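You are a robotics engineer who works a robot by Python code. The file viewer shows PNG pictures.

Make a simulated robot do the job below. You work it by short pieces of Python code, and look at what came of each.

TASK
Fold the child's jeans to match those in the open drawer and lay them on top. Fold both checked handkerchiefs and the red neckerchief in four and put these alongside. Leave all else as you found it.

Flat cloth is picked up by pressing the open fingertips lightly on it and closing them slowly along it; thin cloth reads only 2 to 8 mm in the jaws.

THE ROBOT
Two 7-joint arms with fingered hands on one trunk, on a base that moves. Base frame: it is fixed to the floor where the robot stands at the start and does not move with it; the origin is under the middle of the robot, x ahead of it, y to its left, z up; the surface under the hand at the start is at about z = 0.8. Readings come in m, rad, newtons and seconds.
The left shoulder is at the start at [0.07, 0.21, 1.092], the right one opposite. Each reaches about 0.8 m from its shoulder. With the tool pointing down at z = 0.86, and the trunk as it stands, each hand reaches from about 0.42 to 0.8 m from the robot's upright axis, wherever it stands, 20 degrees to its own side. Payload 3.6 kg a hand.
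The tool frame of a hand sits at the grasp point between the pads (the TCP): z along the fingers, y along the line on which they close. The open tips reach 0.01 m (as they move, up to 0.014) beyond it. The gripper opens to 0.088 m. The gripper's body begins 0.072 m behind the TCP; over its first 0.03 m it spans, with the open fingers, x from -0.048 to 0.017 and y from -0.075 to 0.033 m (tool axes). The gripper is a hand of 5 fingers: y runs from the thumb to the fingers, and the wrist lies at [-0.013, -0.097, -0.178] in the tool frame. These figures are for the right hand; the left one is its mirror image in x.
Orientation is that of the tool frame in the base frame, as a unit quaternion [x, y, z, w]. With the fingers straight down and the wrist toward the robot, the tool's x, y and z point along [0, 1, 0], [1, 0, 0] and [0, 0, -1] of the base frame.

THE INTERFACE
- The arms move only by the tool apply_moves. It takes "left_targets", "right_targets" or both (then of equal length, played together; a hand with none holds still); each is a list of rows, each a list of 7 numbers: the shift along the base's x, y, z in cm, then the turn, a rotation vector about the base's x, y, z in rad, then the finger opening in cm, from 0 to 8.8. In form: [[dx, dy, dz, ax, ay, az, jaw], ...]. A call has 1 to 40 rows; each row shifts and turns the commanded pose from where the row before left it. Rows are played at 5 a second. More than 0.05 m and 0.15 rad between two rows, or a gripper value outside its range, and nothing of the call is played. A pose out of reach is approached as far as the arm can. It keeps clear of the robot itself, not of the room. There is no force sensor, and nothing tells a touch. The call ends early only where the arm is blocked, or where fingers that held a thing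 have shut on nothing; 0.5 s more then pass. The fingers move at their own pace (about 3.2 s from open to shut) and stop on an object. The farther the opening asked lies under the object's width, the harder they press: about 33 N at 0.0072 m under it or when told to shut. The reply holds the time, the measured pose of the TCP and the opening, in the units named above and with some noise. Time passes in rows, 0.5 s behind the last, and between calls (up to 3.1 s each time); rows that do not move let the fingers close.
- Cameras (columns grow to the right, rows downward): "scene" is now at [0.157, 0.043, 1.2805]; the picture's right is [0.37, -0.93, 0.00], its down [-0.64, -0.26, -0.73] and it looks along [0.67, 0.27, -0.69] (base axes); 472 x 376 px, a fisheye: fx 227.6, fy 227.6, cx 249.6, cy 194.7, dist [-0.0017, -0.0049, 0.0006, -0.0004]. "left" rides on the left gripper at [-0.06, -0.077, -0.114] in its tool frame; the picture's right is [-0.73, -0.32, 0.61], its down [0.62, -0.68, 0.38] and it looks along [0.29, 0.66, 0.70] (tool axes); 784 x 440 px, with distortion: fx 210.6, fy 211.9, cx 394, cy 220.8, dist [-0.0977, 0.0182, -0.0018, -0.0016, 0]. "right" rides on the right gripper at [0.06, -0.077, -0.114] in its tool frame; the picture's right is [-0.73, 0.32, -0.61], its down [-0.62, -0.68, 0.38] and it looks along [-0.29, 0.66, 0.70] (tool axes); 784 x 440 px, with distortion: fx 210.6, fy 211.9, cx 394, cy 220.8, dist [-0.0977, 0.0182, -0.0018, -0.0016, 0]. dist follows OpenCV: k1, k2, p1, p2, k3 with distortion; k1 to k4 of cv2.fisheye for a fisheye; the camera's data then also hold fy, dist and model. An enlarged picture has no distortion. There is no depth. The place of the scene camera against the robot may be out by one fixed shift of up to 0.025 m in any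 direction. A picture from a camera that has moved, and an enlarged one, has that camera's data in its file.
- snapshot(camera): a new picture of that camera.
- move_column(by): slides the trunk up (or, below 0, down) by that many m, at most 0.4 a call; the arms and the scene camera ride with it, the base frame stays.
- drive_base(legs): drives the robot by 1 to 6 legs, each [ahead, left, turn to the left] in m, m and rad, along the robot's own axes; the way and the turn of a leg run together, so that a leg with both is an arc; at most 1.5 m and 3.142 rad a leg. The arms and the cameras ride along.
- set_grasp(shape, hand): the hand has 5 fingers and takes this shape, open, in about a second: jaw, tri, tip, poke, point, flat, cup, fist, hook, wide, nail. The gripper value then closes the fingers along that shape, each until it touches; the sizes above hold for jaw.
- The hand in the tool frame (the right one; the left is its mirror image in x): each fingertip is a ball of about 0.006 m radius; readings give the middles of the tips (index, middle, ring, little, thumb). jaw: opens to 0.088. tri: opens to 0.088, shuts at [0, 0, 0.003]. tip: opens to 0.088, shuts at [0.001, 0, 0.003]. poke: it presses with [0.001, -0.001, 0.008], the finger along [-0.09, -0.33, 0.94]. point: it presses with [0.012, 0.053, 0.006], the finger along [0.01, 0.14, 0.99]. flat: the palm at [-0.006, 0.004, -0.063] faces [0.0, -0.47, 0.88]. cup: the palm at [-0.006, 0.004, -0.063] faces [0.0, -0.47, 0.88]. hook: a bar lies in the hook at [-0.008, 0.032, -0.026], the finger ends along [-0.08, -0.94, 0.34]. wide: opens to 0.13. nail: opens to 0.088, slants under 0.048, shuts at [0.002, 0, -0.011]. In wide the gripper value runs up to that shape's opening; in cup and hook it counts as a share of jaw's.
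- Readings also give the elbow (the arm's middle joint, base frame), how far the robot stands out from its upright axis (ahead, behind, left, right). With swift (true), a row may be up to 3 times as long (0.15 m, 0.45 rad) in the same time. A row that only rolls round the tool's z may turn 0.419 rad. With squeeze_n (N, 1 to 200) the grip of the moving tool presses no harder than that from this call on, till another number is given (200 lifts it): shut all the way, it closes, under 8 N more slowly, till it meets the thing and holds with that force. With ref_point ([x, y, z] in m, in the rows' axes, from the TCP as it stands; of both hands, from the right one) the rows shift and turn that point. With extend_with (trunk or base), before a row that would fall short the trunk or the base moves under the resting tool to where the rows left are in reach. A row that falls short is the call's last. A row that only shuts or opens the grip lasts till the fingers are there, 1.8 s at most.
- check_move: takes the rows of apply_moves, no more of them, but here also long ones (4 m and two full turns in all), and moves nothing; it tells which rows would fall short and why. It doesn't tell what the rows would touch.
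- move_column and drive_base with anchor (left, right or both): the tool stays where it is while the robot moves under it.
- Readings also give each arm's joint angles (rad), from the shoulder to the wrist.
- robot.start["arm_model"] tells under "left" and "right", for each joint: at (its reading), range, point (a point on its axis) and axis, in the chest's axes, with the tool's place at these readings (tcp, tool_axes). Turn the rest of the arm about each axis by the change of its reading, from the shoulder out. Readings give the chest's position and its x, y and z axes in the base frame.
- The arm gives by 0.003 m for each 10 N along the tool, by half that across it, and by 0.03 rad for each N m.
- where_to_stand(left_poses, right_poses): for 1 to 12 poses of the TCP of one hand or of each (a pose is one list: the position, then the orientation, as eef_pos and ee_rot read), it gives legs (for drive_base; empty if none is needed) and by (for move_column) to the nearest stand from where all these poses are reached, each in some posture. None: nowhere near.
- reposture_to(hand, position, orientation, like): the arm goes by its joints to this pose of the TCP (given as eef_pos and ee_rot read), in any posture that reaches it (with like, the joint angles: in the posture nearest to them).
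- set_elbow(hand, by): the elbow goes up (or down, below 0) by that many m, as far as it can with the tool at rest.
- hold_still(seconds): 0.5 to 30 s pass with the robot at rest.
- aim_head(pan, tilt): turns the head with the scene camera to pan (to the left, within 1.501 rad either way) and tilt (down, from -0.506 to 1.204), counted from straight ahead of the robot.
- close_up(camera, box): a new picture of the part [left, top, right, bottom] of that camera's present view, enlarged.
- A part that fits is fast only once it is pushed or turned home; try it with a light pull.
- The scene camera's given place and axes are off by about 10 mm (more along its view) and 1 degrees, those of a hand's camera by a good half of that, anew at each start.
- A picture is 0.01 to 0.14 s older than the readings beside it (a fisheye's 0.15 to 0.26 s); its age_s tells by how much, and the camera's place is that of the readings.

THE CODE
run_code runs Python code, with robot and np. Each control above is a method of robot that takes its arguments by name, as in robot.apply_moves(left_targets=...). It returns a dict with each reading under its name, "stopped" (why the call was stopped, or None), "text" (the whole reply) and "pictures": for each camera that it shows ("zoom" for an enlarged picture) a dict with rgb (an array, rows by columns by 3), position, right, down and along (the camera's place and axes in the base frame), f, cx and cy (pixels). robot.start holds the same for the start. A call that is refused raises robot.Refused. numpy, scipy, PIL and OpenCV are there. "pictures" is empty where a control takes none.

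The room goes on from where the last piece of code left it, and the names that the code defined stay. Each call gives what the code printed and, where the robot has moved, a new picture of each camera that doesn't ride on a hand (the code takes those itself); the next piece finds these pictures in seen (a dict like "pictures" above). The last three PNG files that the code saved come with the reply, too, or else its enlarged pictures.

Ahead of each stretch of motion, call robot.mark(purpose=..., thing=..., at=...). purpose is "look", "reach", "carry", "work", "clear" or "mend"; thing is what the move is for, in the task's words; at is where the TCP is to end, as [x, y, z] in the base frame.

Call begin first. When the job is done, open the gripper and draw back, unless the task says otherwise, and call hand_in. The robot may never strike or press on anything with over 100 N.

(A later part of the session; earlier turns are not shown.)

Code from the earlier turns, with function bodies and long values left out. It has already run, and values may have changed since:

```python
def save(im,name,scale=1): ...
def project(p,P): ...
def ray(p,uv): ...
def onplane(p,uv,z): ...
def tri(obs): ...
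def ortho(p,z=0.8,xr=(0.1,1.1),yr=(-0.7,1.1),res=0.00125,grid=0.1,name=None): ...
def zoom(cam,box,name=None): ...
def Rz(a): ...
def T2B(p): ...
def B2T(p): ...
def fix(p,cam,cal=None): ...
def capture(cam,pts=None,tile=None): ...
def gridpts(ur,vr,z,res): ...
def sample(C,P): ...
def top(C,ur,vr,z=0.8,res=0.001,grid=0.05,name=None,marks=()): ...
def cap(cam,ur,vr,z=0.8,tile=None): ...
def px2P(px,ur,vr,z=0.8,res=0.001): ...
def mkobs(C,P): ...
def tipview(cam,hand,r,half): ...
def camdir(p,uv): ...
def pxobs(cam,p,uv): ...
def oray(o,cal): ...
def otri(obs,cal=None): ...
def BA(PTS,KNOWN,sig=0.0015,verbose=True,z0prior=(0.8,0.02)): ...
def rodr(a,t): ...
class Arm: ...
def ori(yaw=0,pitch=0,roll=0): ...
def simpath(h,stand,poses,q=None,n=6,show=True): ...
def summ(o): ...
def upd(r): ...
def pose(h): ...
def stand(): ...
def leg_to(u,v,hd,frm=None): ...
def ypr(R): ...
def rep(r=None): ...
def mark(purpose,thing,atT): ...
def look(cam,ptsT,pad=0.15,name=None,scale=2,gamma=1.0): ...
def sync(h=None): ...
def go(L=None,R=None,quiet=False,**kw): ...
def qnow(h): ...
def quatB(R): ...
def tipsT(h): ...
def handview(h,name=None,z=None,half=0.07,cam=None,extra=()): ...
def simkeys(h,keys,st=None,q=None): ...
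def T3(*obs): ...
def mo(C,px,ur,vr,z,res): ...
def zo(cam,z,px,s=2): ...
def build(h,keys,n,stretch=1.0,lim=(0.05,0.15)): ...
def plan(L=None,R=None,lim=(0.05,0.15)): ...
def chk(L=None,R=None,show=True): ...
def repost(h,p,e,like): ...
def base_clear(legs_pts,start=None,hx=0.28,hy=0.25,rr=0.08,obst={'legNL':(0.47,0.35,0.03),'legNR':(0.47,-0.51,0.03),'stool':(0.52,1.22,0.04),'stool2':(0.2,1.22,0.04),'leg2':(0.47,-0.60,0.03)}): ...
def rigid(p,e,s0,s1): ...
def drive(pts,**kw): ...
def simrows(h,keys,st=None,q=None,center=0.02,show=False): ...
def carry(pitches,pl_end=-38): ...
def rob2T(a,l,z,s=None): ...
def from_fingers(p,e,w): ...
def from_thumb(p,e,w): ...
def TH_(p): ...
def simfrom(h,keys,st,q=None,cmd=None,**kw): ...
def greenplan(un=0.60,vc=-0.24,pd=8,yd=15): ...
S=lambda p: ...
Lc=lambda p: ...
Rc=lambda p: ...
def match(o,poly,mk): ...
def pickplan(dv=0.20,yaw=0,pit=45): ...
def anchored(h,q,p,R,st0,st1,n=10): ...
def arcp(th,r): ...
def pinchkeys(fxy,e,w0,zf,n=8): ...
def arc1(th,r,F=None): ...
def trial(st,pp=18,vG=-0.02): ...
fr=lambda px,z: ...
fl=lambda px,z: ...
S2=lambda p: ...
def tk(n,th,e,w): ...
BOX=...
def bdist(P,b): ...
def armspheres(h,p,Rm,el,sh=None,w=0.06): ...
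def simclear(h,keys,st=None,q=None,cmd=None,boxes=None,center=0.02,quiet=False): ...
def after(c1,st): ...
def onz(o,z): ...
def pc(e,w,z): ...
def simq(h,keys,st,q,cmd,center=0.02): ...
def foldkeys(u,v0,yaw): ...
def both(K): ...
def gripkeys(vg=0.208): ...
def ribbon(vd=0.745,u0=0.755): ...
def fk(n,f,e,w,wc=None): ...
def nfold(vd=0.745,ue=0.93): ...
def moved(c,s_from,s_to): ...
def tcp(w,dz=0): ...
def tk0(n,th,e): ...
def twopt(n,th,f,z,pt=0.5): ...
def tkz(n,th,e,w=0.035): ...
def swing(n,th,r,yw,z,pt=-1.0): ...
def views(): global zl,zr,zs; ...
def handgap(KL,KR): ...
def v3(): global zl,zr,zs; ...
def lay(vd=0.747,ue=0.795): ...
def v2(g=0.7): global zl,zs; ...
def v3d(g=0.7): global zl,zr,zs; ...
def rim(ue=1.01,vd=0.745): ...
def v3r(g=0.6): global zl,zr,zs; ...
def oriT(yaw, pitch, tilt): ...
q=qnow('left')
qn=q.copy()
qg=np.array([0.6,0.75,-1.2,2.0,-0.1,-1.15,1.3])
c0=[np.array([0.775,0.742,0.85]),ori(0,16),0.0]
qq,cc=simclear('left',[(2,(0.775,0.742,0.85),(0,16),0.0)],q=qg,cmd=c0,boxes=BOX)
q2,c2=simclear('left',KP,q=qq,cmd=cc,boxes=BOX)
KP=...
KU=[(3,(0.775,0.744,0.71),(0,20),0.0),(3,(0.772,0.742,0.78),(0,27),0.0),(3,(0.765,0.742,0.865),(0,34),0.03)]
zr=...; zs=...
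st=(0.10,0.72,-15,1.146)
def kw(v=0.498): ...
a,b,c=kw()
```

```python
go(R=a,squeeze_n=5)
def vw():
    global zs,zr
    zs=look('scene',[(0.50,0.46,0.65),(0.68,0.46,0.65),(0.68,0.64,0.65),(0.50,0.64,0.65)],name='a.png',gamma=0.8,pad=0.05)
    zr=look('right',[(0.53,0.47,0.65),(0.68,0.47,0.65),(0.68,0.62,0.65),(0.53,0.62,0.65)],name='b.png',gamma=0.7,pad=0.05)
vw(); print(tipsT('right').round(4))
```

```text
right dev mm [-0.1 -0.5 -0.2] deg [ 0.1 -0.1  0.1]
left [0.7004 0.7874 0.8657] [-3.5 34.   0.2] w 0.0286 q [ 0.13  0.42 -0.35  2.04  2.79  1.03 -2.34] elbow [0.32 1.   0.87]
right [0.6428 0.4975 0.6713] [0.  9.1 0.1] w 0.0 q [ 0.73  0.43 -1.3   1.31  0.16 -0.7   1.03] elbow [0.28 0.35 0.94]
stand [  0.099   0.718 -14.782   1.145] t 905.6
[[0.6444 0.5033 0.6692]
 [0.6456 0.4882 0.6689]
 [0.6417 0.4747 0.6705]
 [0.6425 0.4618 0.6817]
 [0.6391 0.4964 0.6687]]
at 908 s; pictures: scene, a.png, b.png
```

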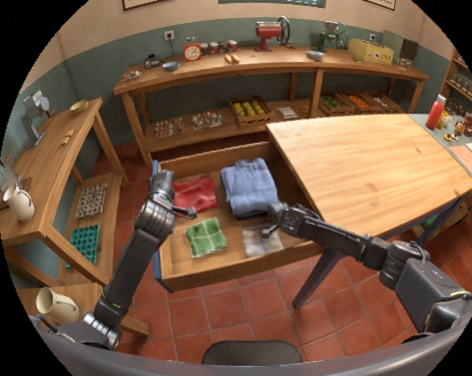

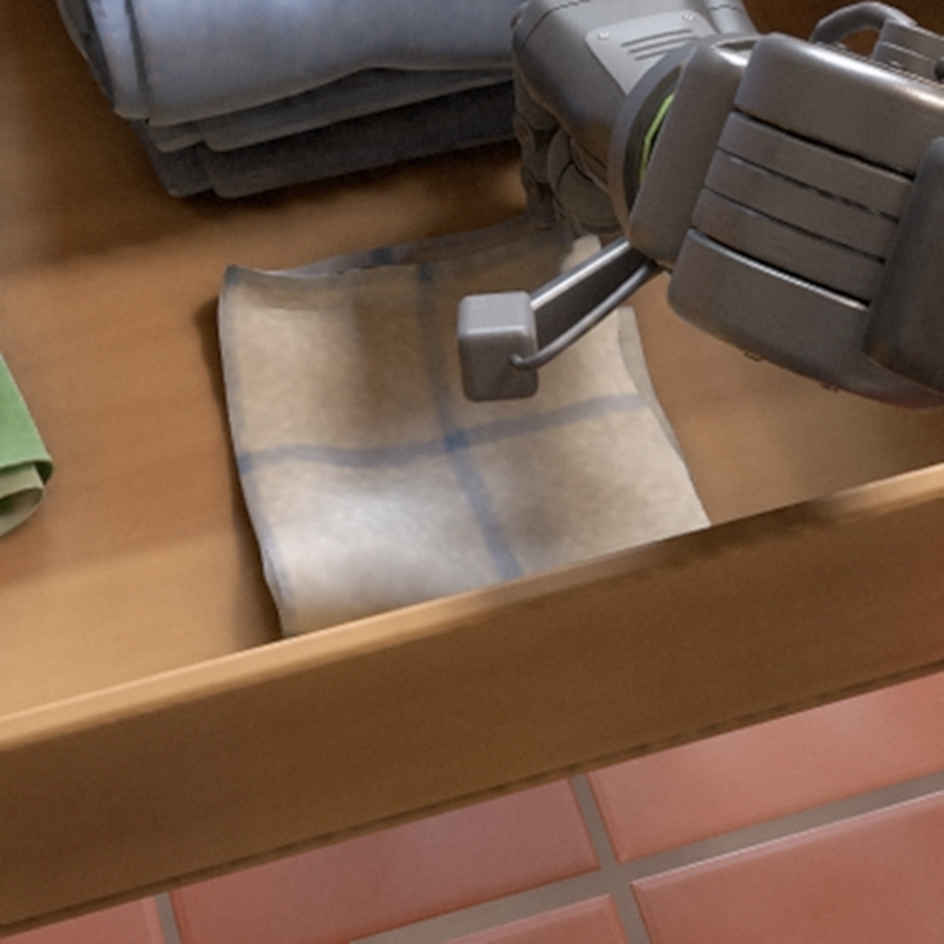

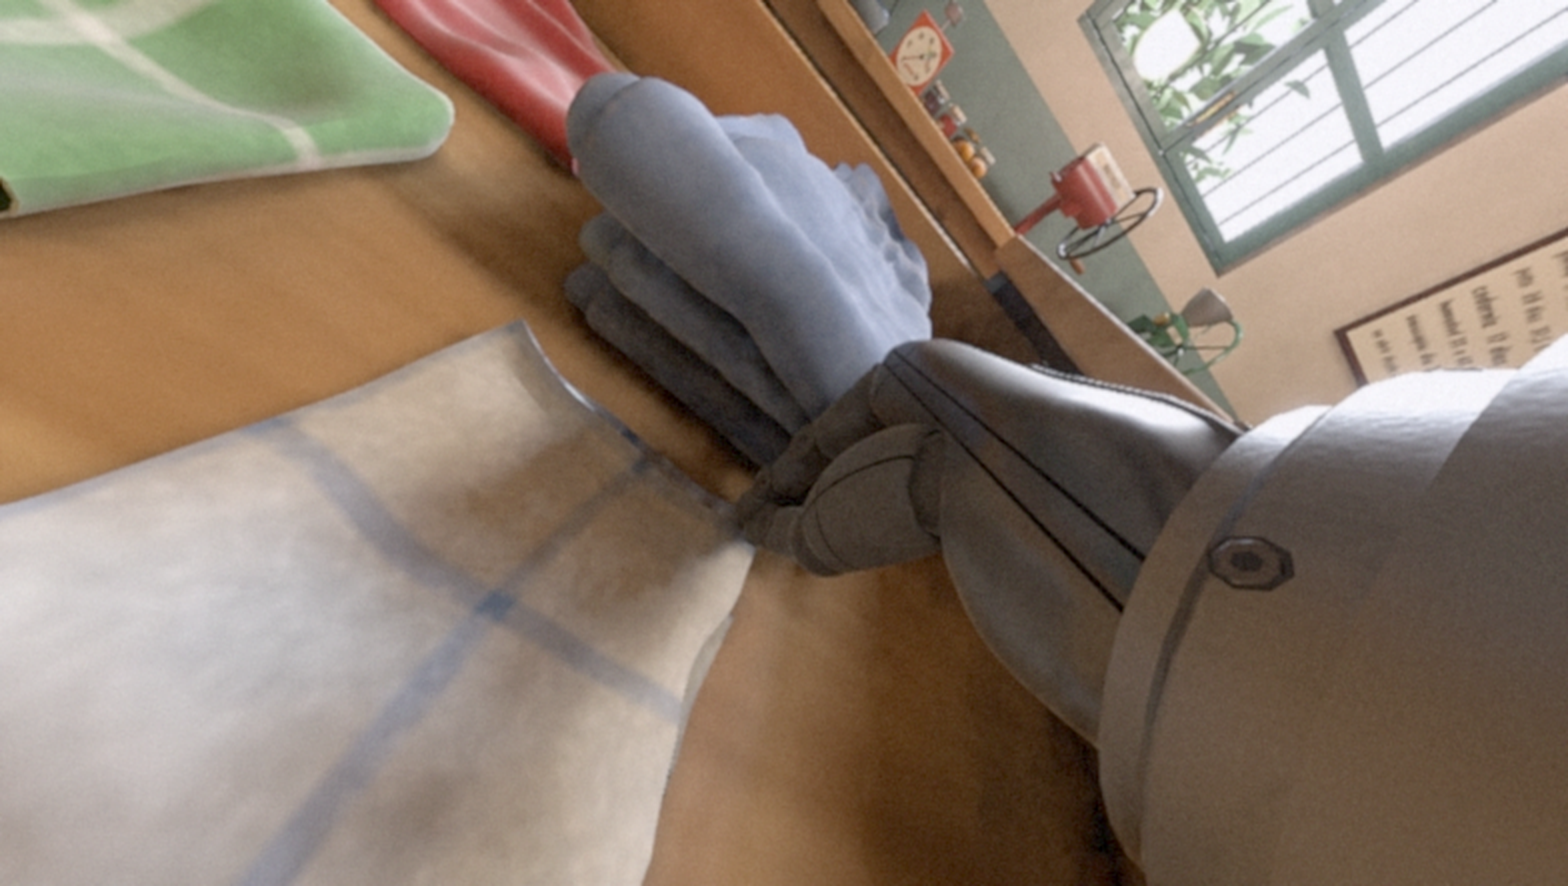

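```python
print('D',T3(S((632,308)),Rc((735,615))),'B',onz(Rc((755,545)),0.65))
simclear('right',b+c,boxes=BOX)
if chk(R=b+c):
    mark('work','white checked handkerchief',(0.55,0.506,0.665))
    go(R=b); vw(); print(tipsT('right').round(4))
```

```text
D (array([0.614, 0.486, 0.65 ]), array([0.5, 0.5])) B [0.643 0.488 0.65 ]
right [  0.1    0.72 -14.78   1.15] err 0.000 margin 0.18 j6 q6 -1.24..-0.64 q [ 1.02  0.54 -1.4   1.6   0.85 -1.24  0.85] el [0.31 0.31 1.  ] {'near': (0.012, 'cam', 5), 'table': (np.float64(0.025), 'fore', 1), 'jeans': (0.022, 'little', 1), 'top': (np.float64(0.025), 'fore', 1)}
check (18 rows): every row is in reach
right dev mm [0.6 0.2 2.4] deg [ 0.  -0.2 -0. ]
left [0.7003 0.7876 0.8658] [-3.5 34.   0.2] w 0.0286 q [ 0.13  0.42 -0.35  2.04  2.79  1.03 -2.34] elbow [0.31 1.   0.87]
right [0.6248 0.4982 0.6562] [-0.   5.2  0. ] w 0.0 q [ 0.74  0.44 -1.34  1.3   0.23 -0.72  1.01] elbow [0.28 0.34 0.94]
stand [  0.099   0.718 -14.782   1.147] t 912.2
[[0.6248 0.5041 0.6532]
 [0.6294 0.4885 0.6535]
 [0.6217 0.4751 0.6556]
 [0.6258 0.4628 0.6661]
 [0.6225 0.496  0.6544]]
at 912 s; pictures: scene, a.png, b.png
```

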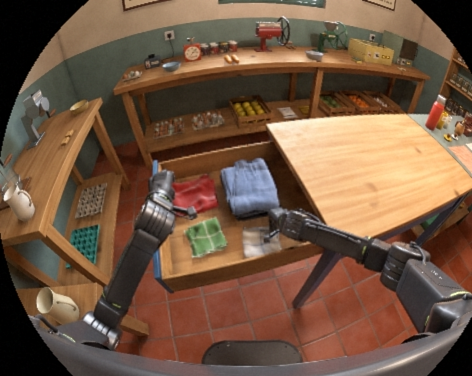

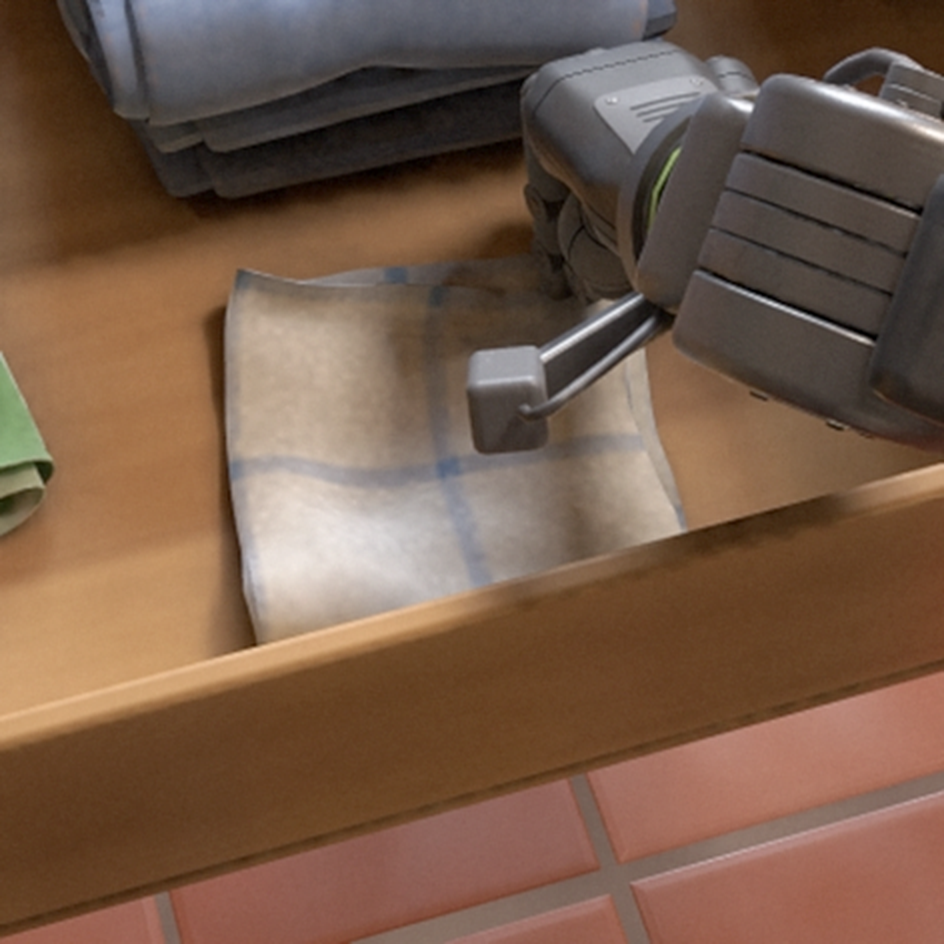

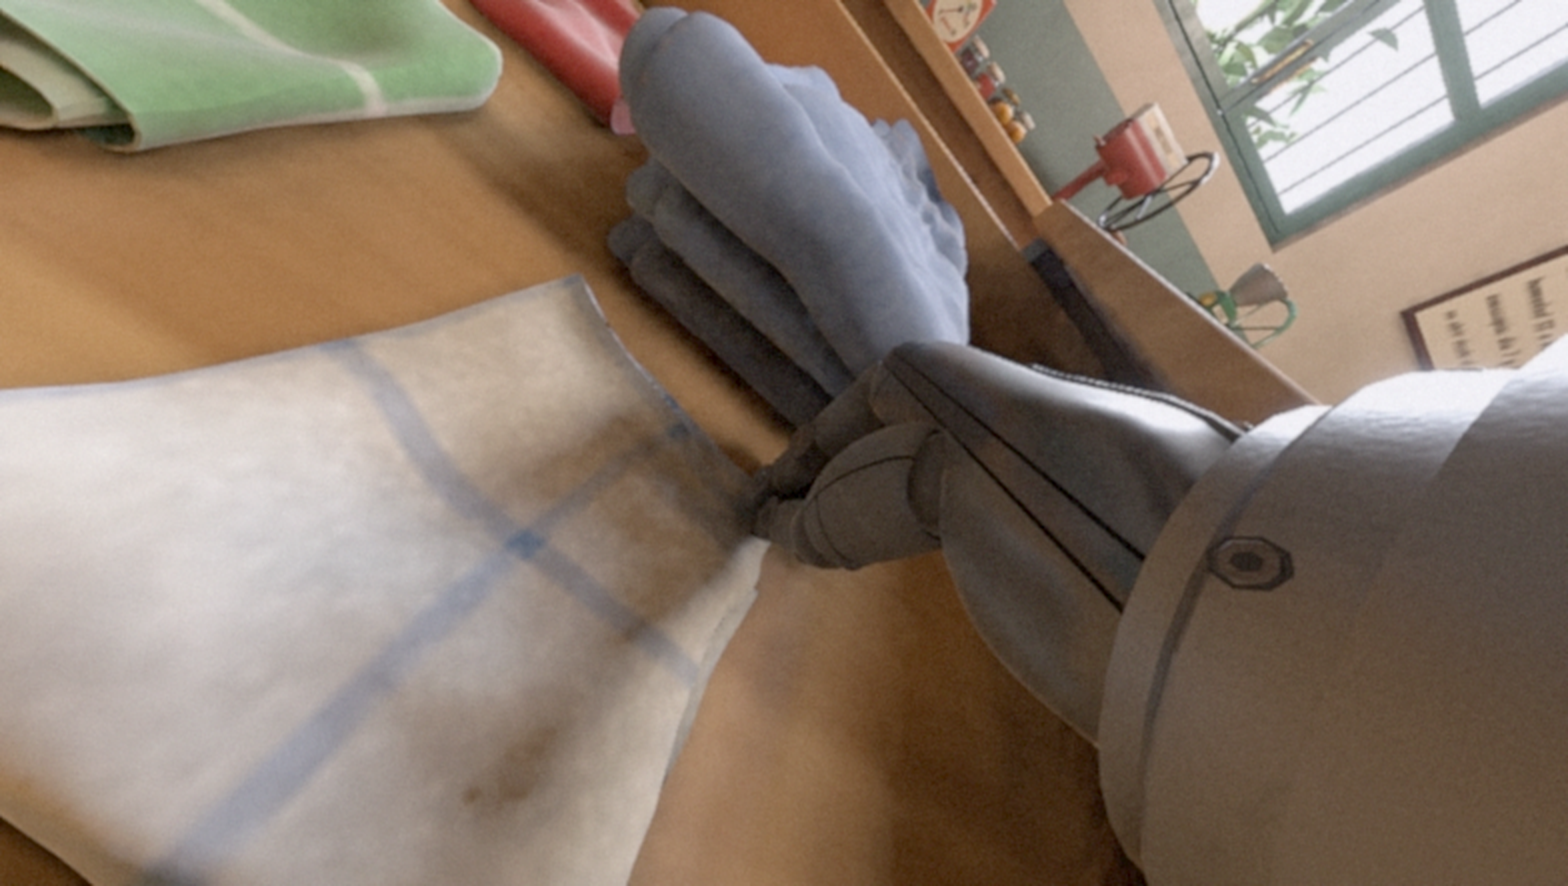

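```python
print('D',onz(Rc((757,592)),0.649),T3(S((645,352)),Rc((757,592))),'B',onz(Rc((770,543)),0.65))
print('spine',T3(S((238,269)),Rc((580,275))),'cross',T3(S((448,467)),Rc((523,543))))
print('fold mid',onz(Rc((165,875)),0.655),onz(Rc((0,820)),0.655),onz(Rc((85,885)),0.655))
zr=look('right',[(0.49,0.47,0.65),(0.62,0.47,0.65),(0.62,0.60,0.65),(0.49,0.60,0.65)],name='b.png',gamma=0.7,pad=0.05)
zl=look('left',[(0.49,0.47,0.65),(0.68,0.47,0.65),(0.68,0.62,0.65),(0.49,0.62,0.65)],name='c.png',gamma=0.7,pad=0.05)
```

```text
D [0.6   0.488 0.649] (array([0.602, 0.486, 0.646]), array([0.5, 0.5])) B [0.618 0.49  0.65 ]
spine (array([0.653, 0.598, 0.661]), array([1.2, 1.2])) cross (array([0.574, 0.556, 0.659]), array([1.6, 1.6]))
fold mid [0.52  0.56  0.655] [0.521 0.577 0.655] [0.518 0.566 0.655]
at 912 s; pictures: b.png, c.png
```

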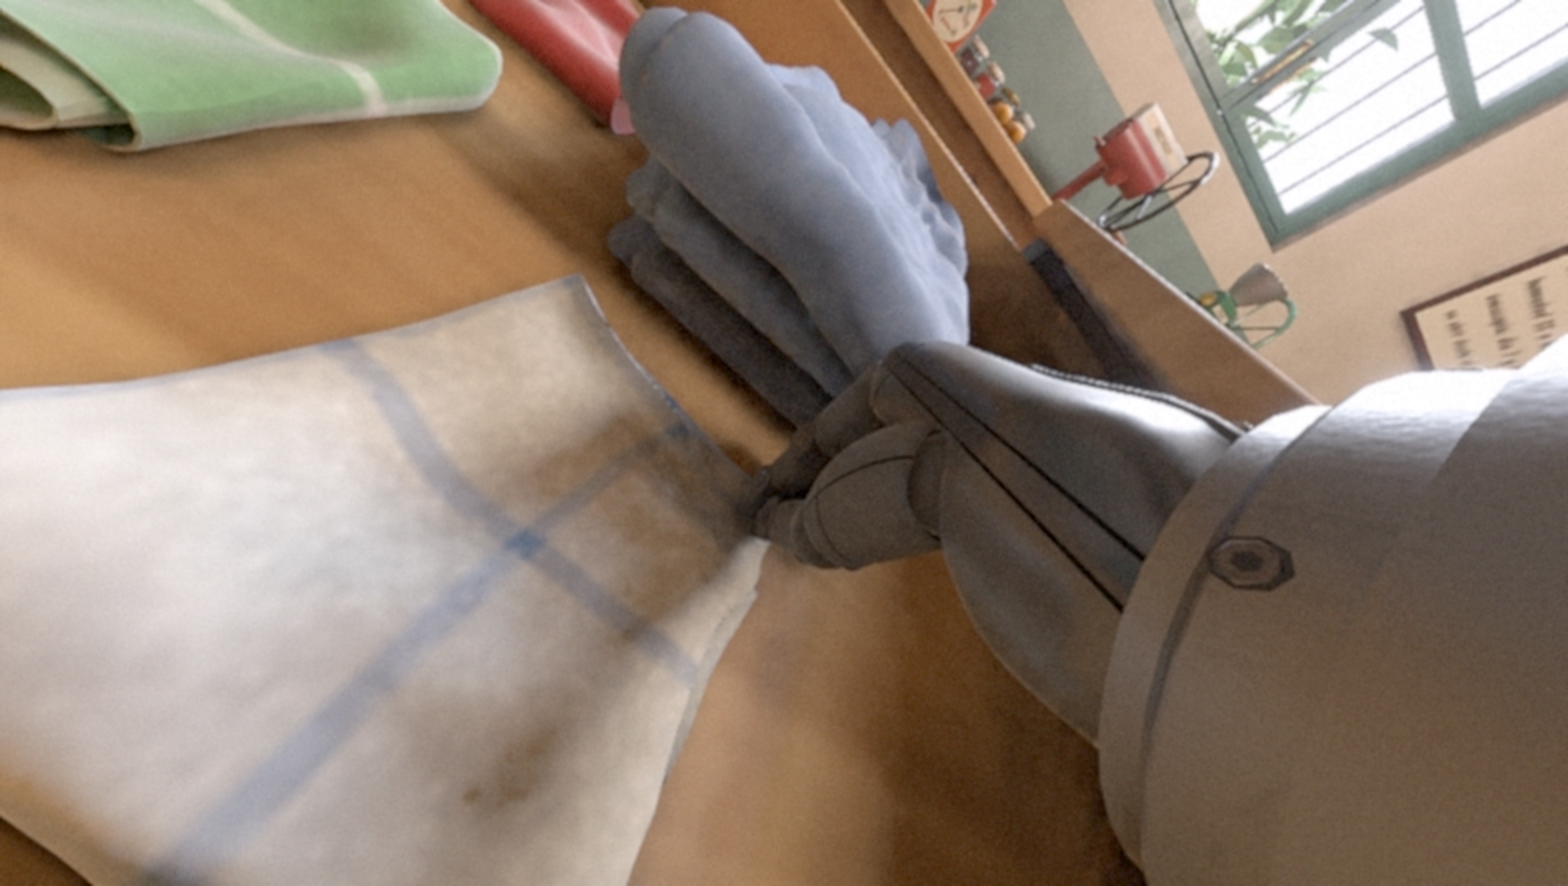

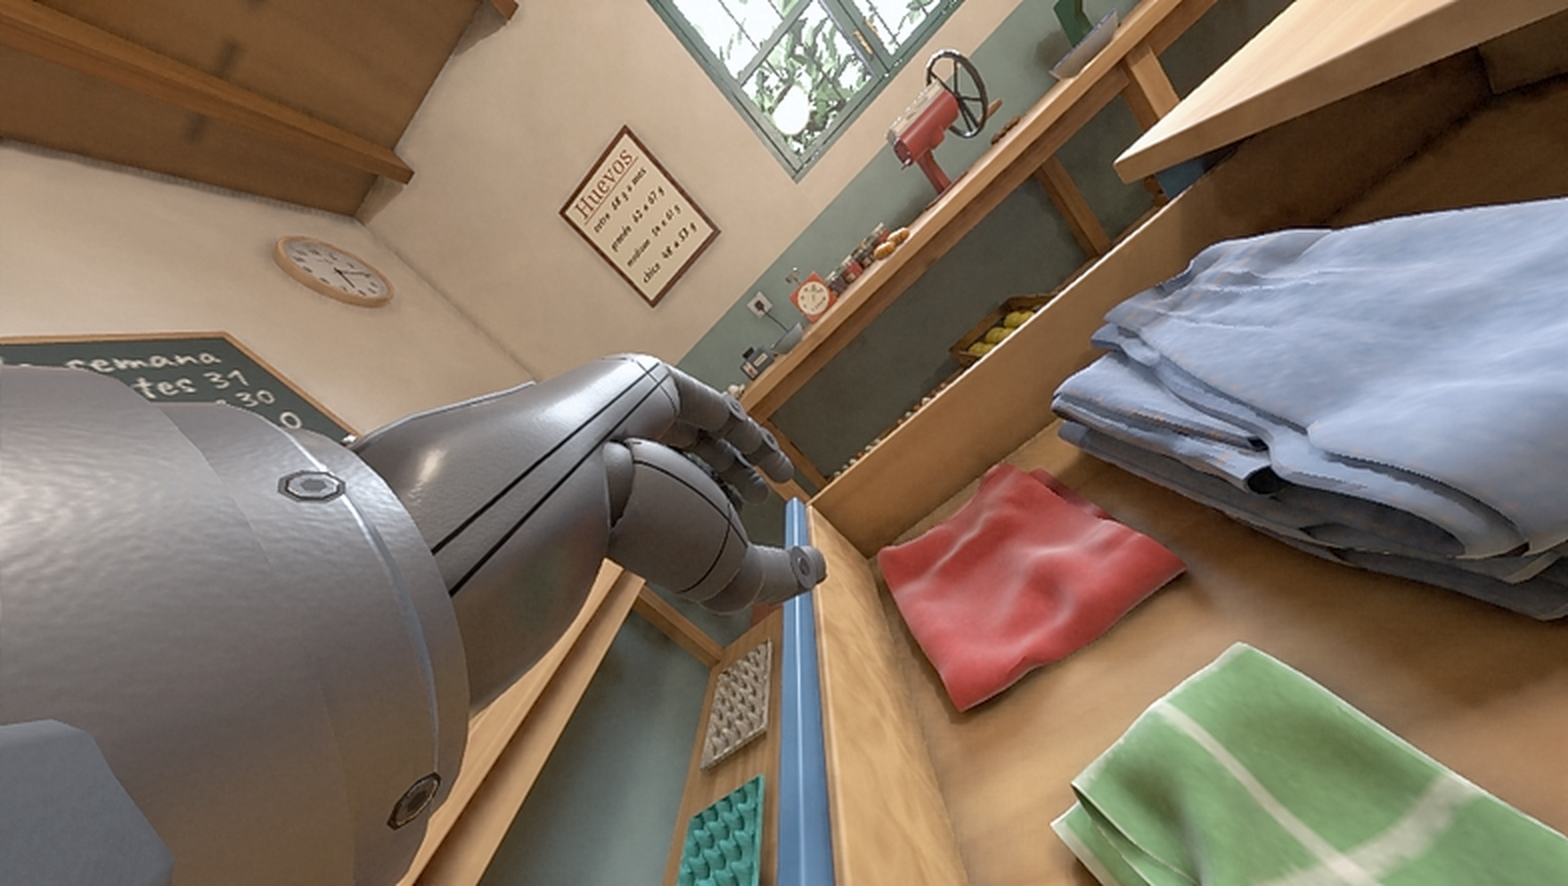

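```python
b2=[tk0(4,(0.606,0.498,0.6505),(0,-1))]
simclear('right',b2,boxes=BOX)
if chk(R=b2):
    go(R=b2); vw(); print(tipsT('right').round(4))
    zr=look('right',[(0.49,0.47,0.65),(0.66,0.47,0.65),(0.66,0.62,0.65),(0.49,0.62,0.65)],name='b.png',gamma=0.7,pad=0.05)
```

```text
right [  0.1    0.72 -14.78   1.15] err 0.000 margin 0.63 j6 q6 -0.78..-0.72 q [ 0.78  0.43 -1.37  1.29  0.39 -0.78  0.92] el [0.29 0.34 0.94] {'near': (0.013, 'cam', 0), 'table': (np.float64(0.03), 'fore', 0), 'jeans': (0.041, 'little', 0), 'top': (np.float64(0.03), 'fore', 0)}
check (4 rows): every row is in reach
right dev mm [1.2 0.  2.5] deg [ 0.  -0.3  0.1]
left [0.7002 0.7876 0.8658] [-3.5 34.   0.2] w 0.0286 q [ 0.13  0.42 -0.35  2.04  2.79  1.03 -2.34] elbow [0.31 1.   0.87]
right [0.6106 0.498  0.6559] [ 0.1 -0.7  0. ] w 0.0 q [ 0.77  0.45 -1.36  1.33  0.38 -0.8   0.94] elbow [0.28 0.34 0.94]
stand [  0.099   0.718 -14.782   1.147] t 913.5
[[0.6104 0.5039 0.6529]
 [0.615  0.4883 0.6527]
 [0.6075 0.4749 0.6556]
 [0.6127 0.4626 0.6657]
 [0.6082 0.4958 0.6543]]
at 913 s; pictures: scene, a.png, b.png
```

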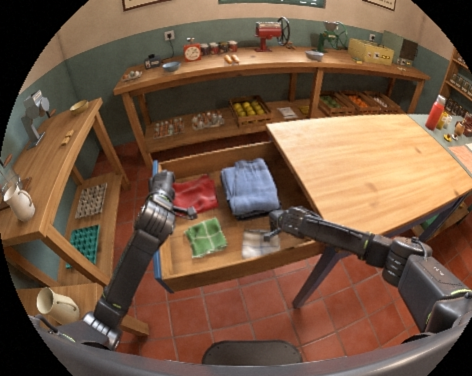

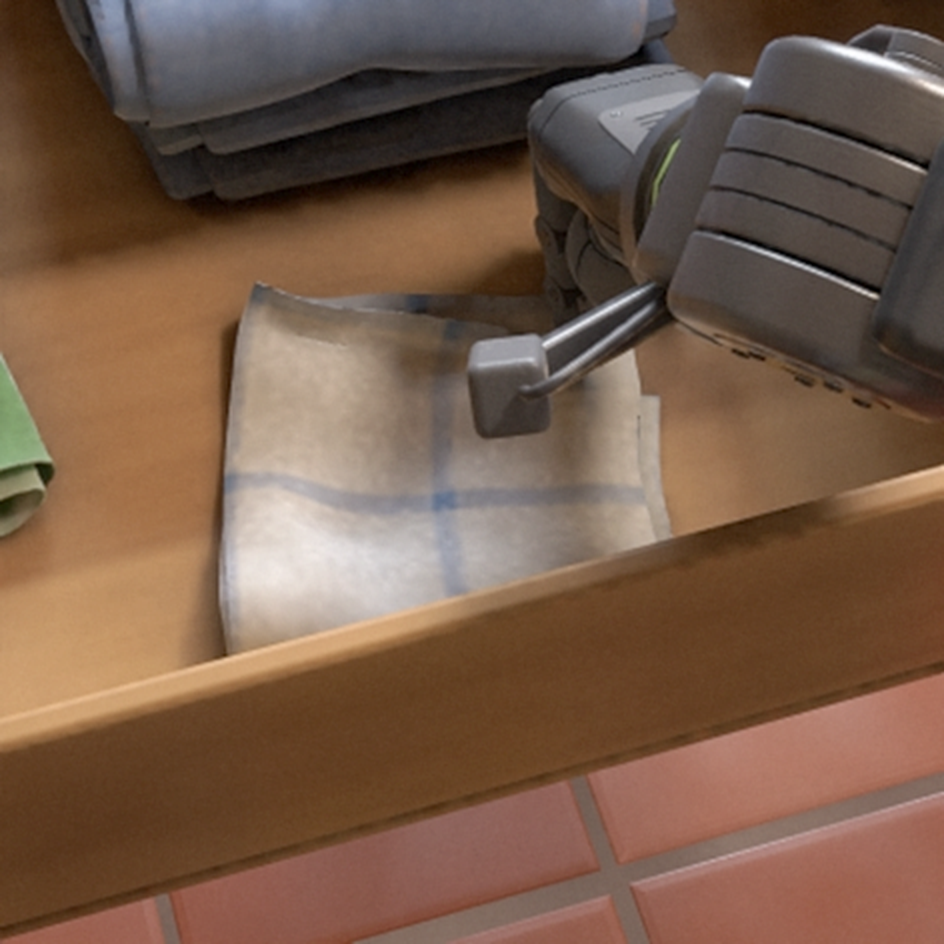

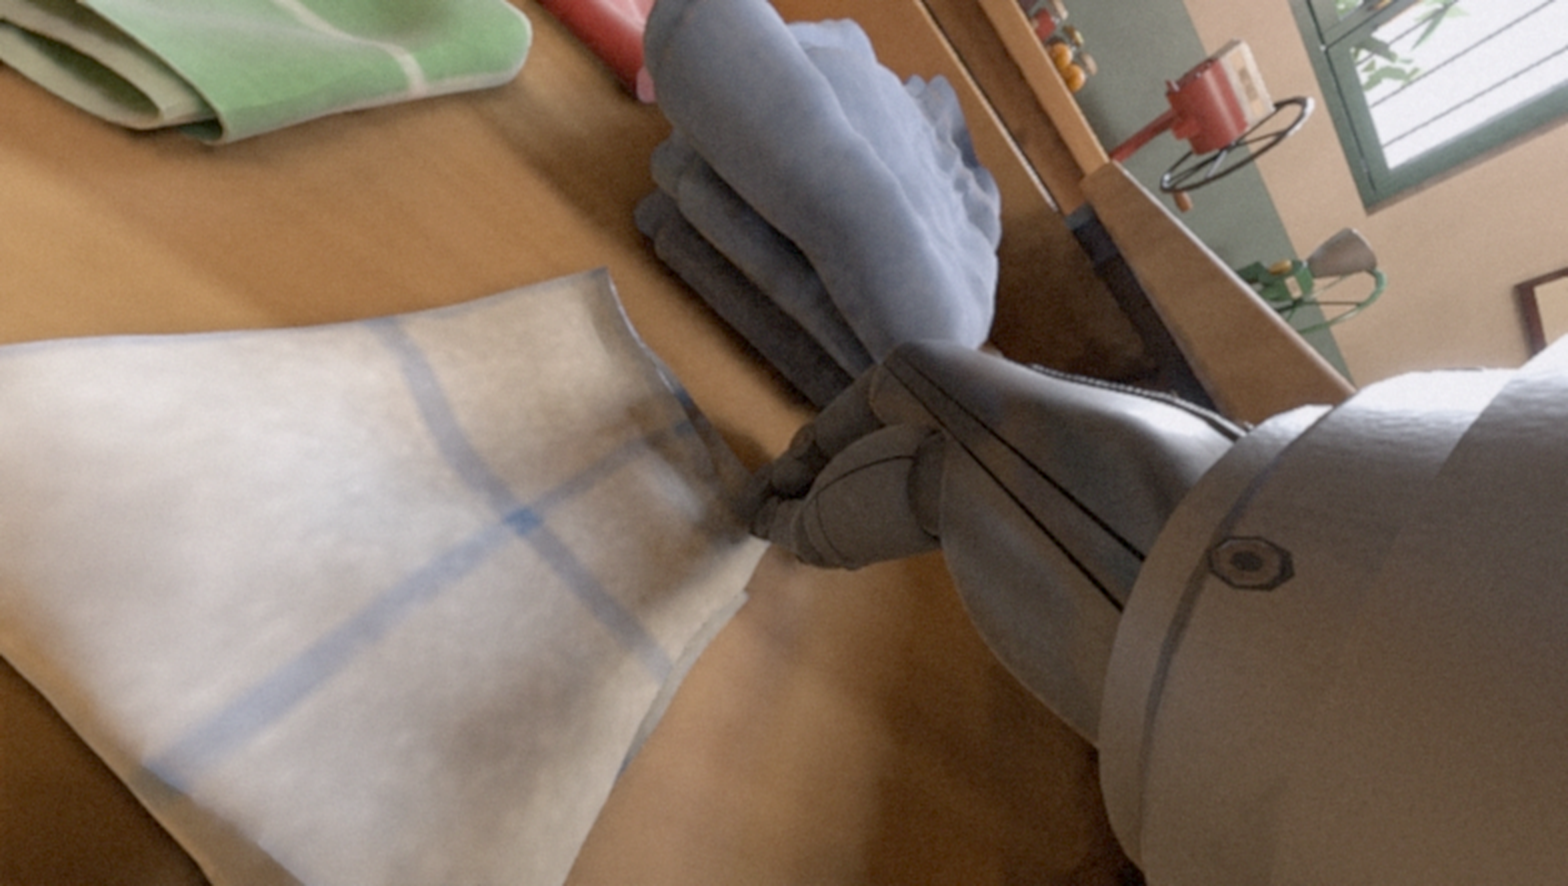

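```python
print('D',T3(S((660,398)),Rc((748,595))),'spine',T3(S((256,283)),Rc((607,268))),'cross',T3(S((445,499)),Rc((521,520))))
for px in [(0,655),(100,760),(190,850),(215,885),(565,885)]: print(px,onz(Rc(px),0.652),onz(Rc(px),0.66))
print('wall top inner',onz(S((500,588)),0.752),onz(S((800,510)),0.752))
full=robot.snapshot(camera='right')['pictures']['right']; save((255*(full['rgb']/255.)**0.5).astype(np.uint8),'c.png',2)
```

```text
D (array([0.584, 0.489, 0.649]), array([1., 1.])) spine (array([0.647, 0.594, 0.661]), array([1.2, 1.2])) cross (array([0.565, 0.56 , 0.659]), array([1.4, 1.4]))
(0, 655) [0.516 0.597 0.652] [0.518 0.594 0.66 ]
(100, 760) [0.51  0.578 0.652] [0.512 0.577 0.66 ]
(190, 850) [0.504 0.561 0.652] [0.507 0.56  0.66 ]
(215, 885) [0.502 0.555 0.652] [0.505 0.555 0.66 ]
(565, 885) [0.512 0.505 0.652] [0.514 0.508 0.66 ]
wall top inner [0.495 0.573 0.752] [0.495 0.497 0.752]
at 913 s; pictures: c.png
```

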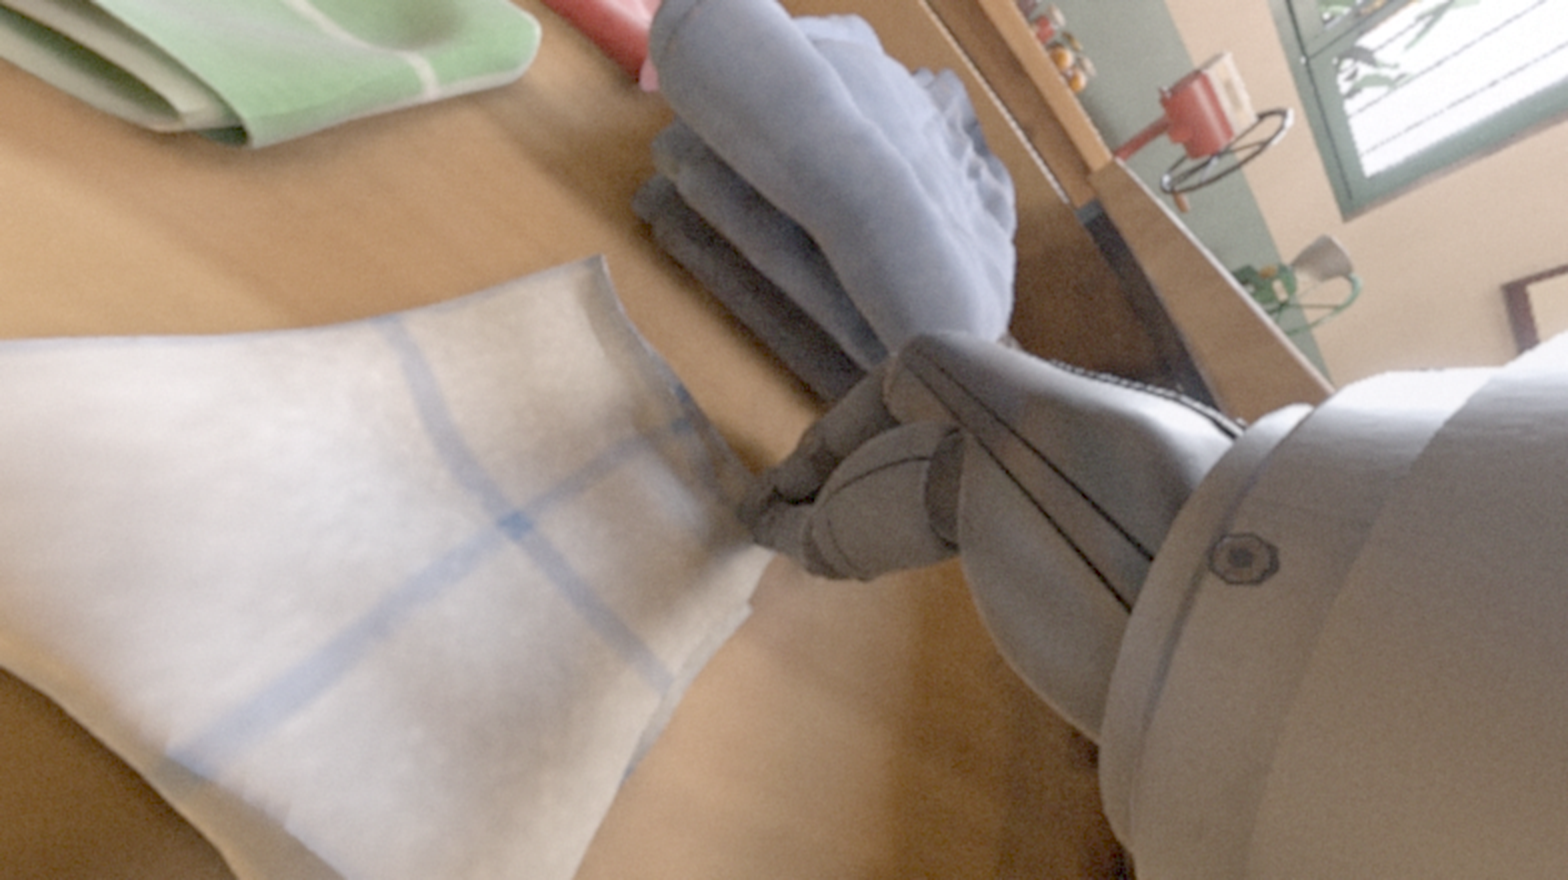

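```python
b3=[tk0(4,(0.590,0.497,0.6515),(0,-9))]
print(b3[0][1]); simclear('right',b3,boxes=BOX)
def vw2():
    global zs,zr
    zs=look('scene',[(0.50,0.46,0.65),(0.68,0.46,0.65),(0.68,0.64,0.65),(0.50,0.64,0.65)],name='a.png',gamma=0.8,pad=0.05)
    zr=look('right',[(0.49,0.47,0.65),(0.66,0.47,0.65),(0.66,0.62,0.65),(0.49,0.62,0.65)],name='b.png',gamma=0.6,pad=0.05)
if chk(R=b3):
    go(R=b3); vw2(); print(tipsT('right').round(4))
```

```text
[0.59382744 0.497      0.65393119]
right [  0.1    0.72 -14.78   1.15] err 0.000 margin 0.53 j6 q6 -0.88..-0.80 q [ 0.82  0.43 -1.39  1.28  0.58 -0.88  0.82] el [0.29 0.34 0.95] {'near': (0.017, 'cam', 0), 'table': (np.float64(0.038), 'fore', 0), 'jeans': (0.047, 'palm', 0), 'top': (np.float64(0.038), 'fore', 0)}
check (4 rows): every row is in reach
right dev mm [ 0.8 -0.3  1.7] deg [-0.  -0.1 -0. ]
left [0.7004 0.7874 0.8658] [-3.5 34.   0.2] w 0.0286 q [ 0.13  0.42 -0.35  2.04  2.79  1.03 -2.34] elbow [0.31 1.   0.87]
right [0.5946 0.4967 0.6556] [-0.1 -8.9 -0. ] w 0.0 q [ 0.81  0.44 -1.38  1.32  0.56 -0.89  0.83] elbow [0.29 0.34 0.95]
stand [  0.099   0.718 -14.782   1.147] t 914.8
[[0.5937 0.5029 0.6538]
 [0.5974 0.4867 0.6527]
 [0.5915 0.4736 0.6558]
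 [0.598  0.4613 0.665 ]
 [0.592  0.4945 0.6544]]
at 915 s; pictures: scene, a.png, b.png
```

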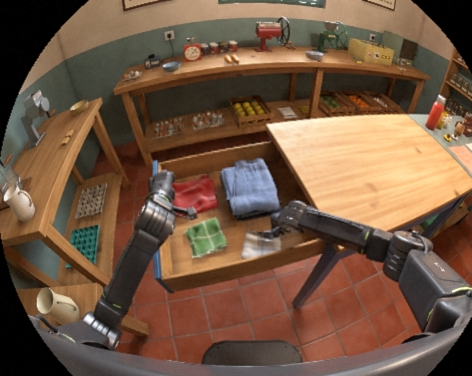

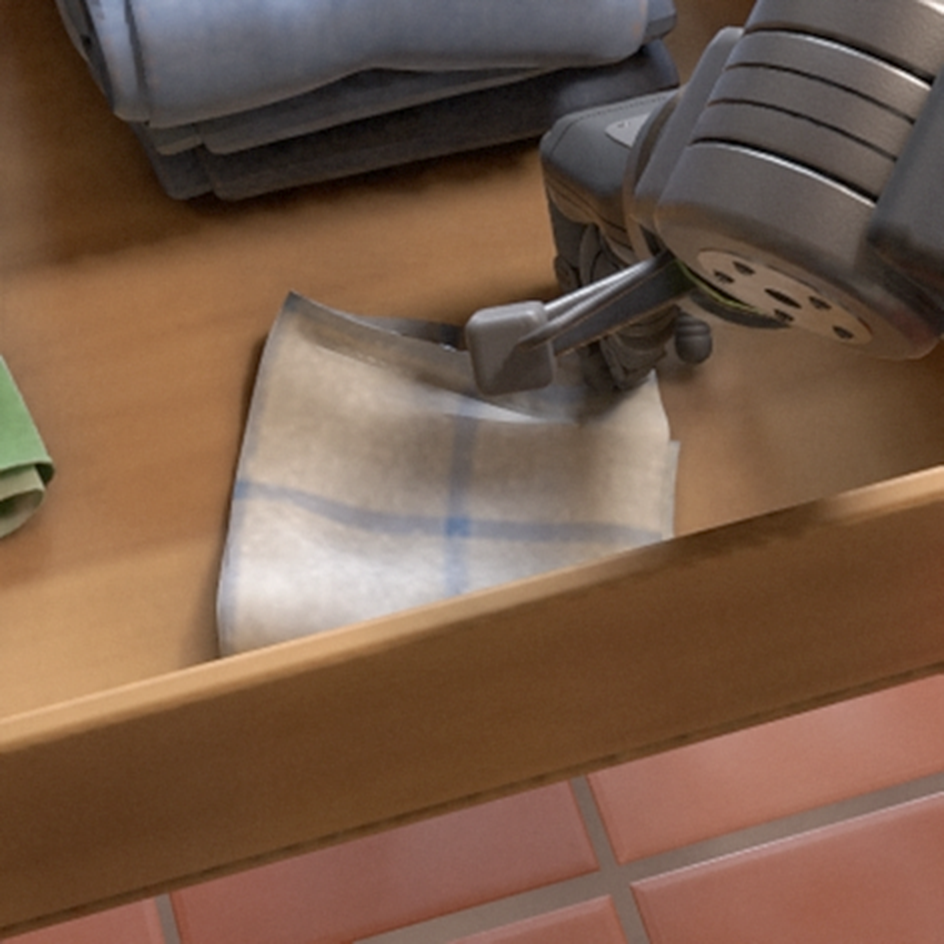

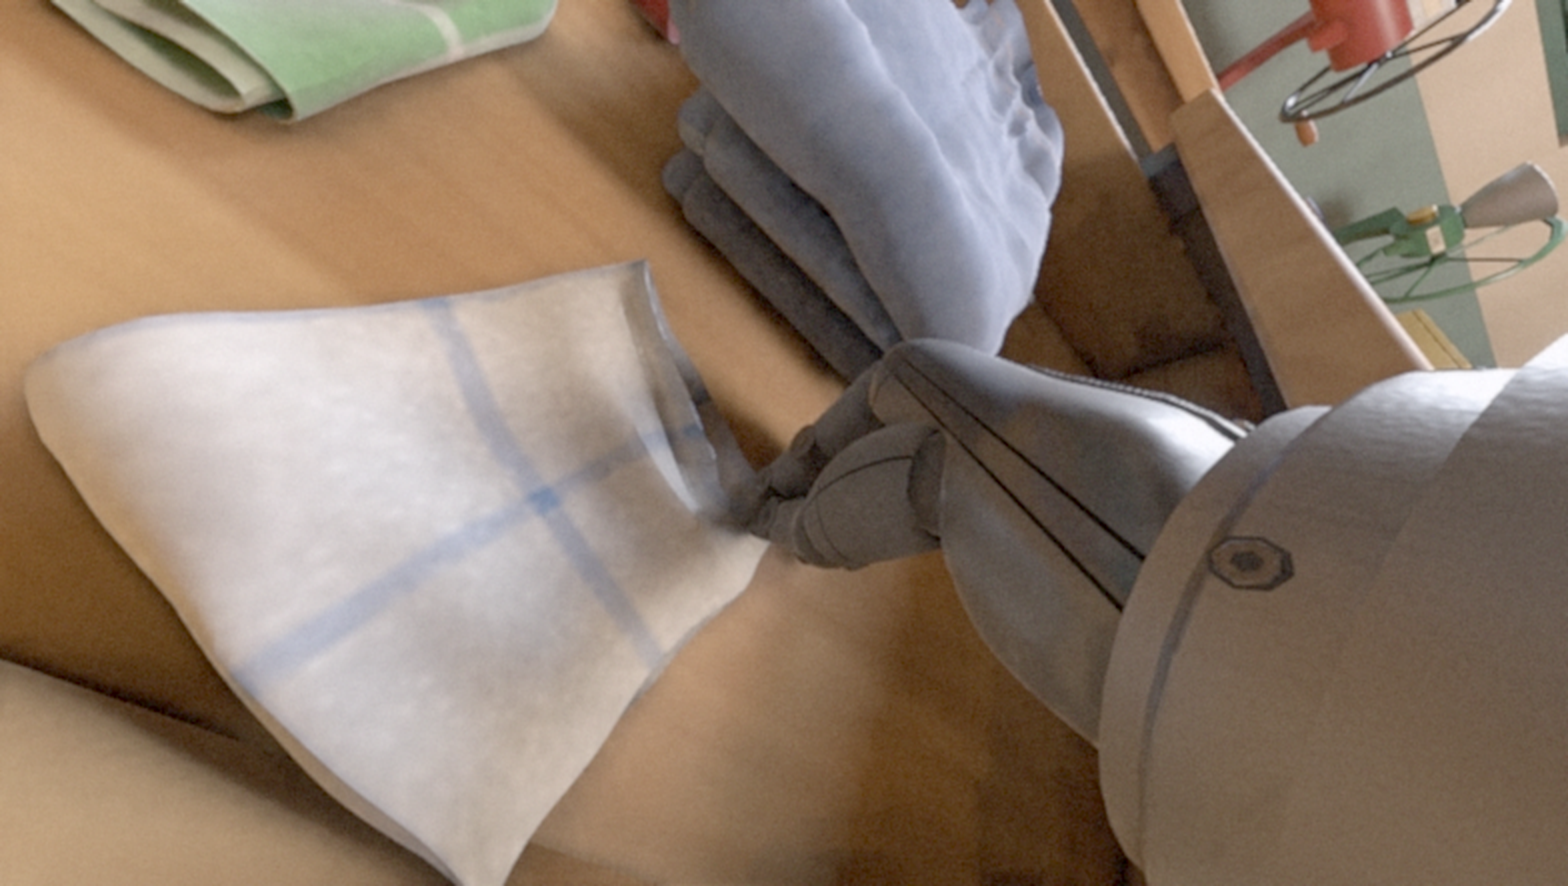

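```python
b4=[tk0(3,(0.606,0.498,0.6507),(0,-1)),tk0(3,(0.623,0.498,0.6505),(0,5)),tk0(4,(0.641,0.498,0.6505),(0,9))]
simclear('right',b4,boxes=BOX)
if chk(R=b4):
    mark('mend','white checked handkerchief',b4[-1][1])
    go(R=b4); vw2(); print(tipsT('right').round(4))
```

```text
right [  0.1    0.72 -14.78   1.15] err 0.000 margin 0.56 j6 q6 -0.85..-0.63 q [ 0.73  0.38 -1.31  1.19  0.15 -0.63  1.03] el [0.28 0.36 0.93] {'near': (0.013, 'cam', 4), 'table': (np.float64(0.026), 'fore', 8), 'jeans': (0.021, 'little', 9), 'top': (np.float64(0.026), 'fore', 8)}
check (10 rows): every row is in reach
right dev mm [0.2 0.3 2.2] deg [-0.   0.1  0.1]
left [0.7001 0.7875 0.866 ] [-3.5 34.   0.2] w 0.0286 q [ 0.13  0.42 -0.35  2.04  2.79  1.03 -2.34] elbow [0.32 1.   0.87]
right [0.6441 0.4983 0.6562] [ 0.1  8.9 -0. ] w 0.0 q [ 0.72  0.4  -1.3   1.23  0.15 -0.65  1.03] elbow [0.28 0.36 0.93]
stand [  0.099   0.718 -14.782   1.147] t 917.3
[[0.6425 0.5036 0.6543]
 [0.6484 0.4889 0.6534]
 [0.6411 0.4752 0.6554]
 [0.6445 0.4629 0.6662]
 [0.6428 0.4954 0.6539]]
at 917 s; pictures: scene, a.png, b.png
```

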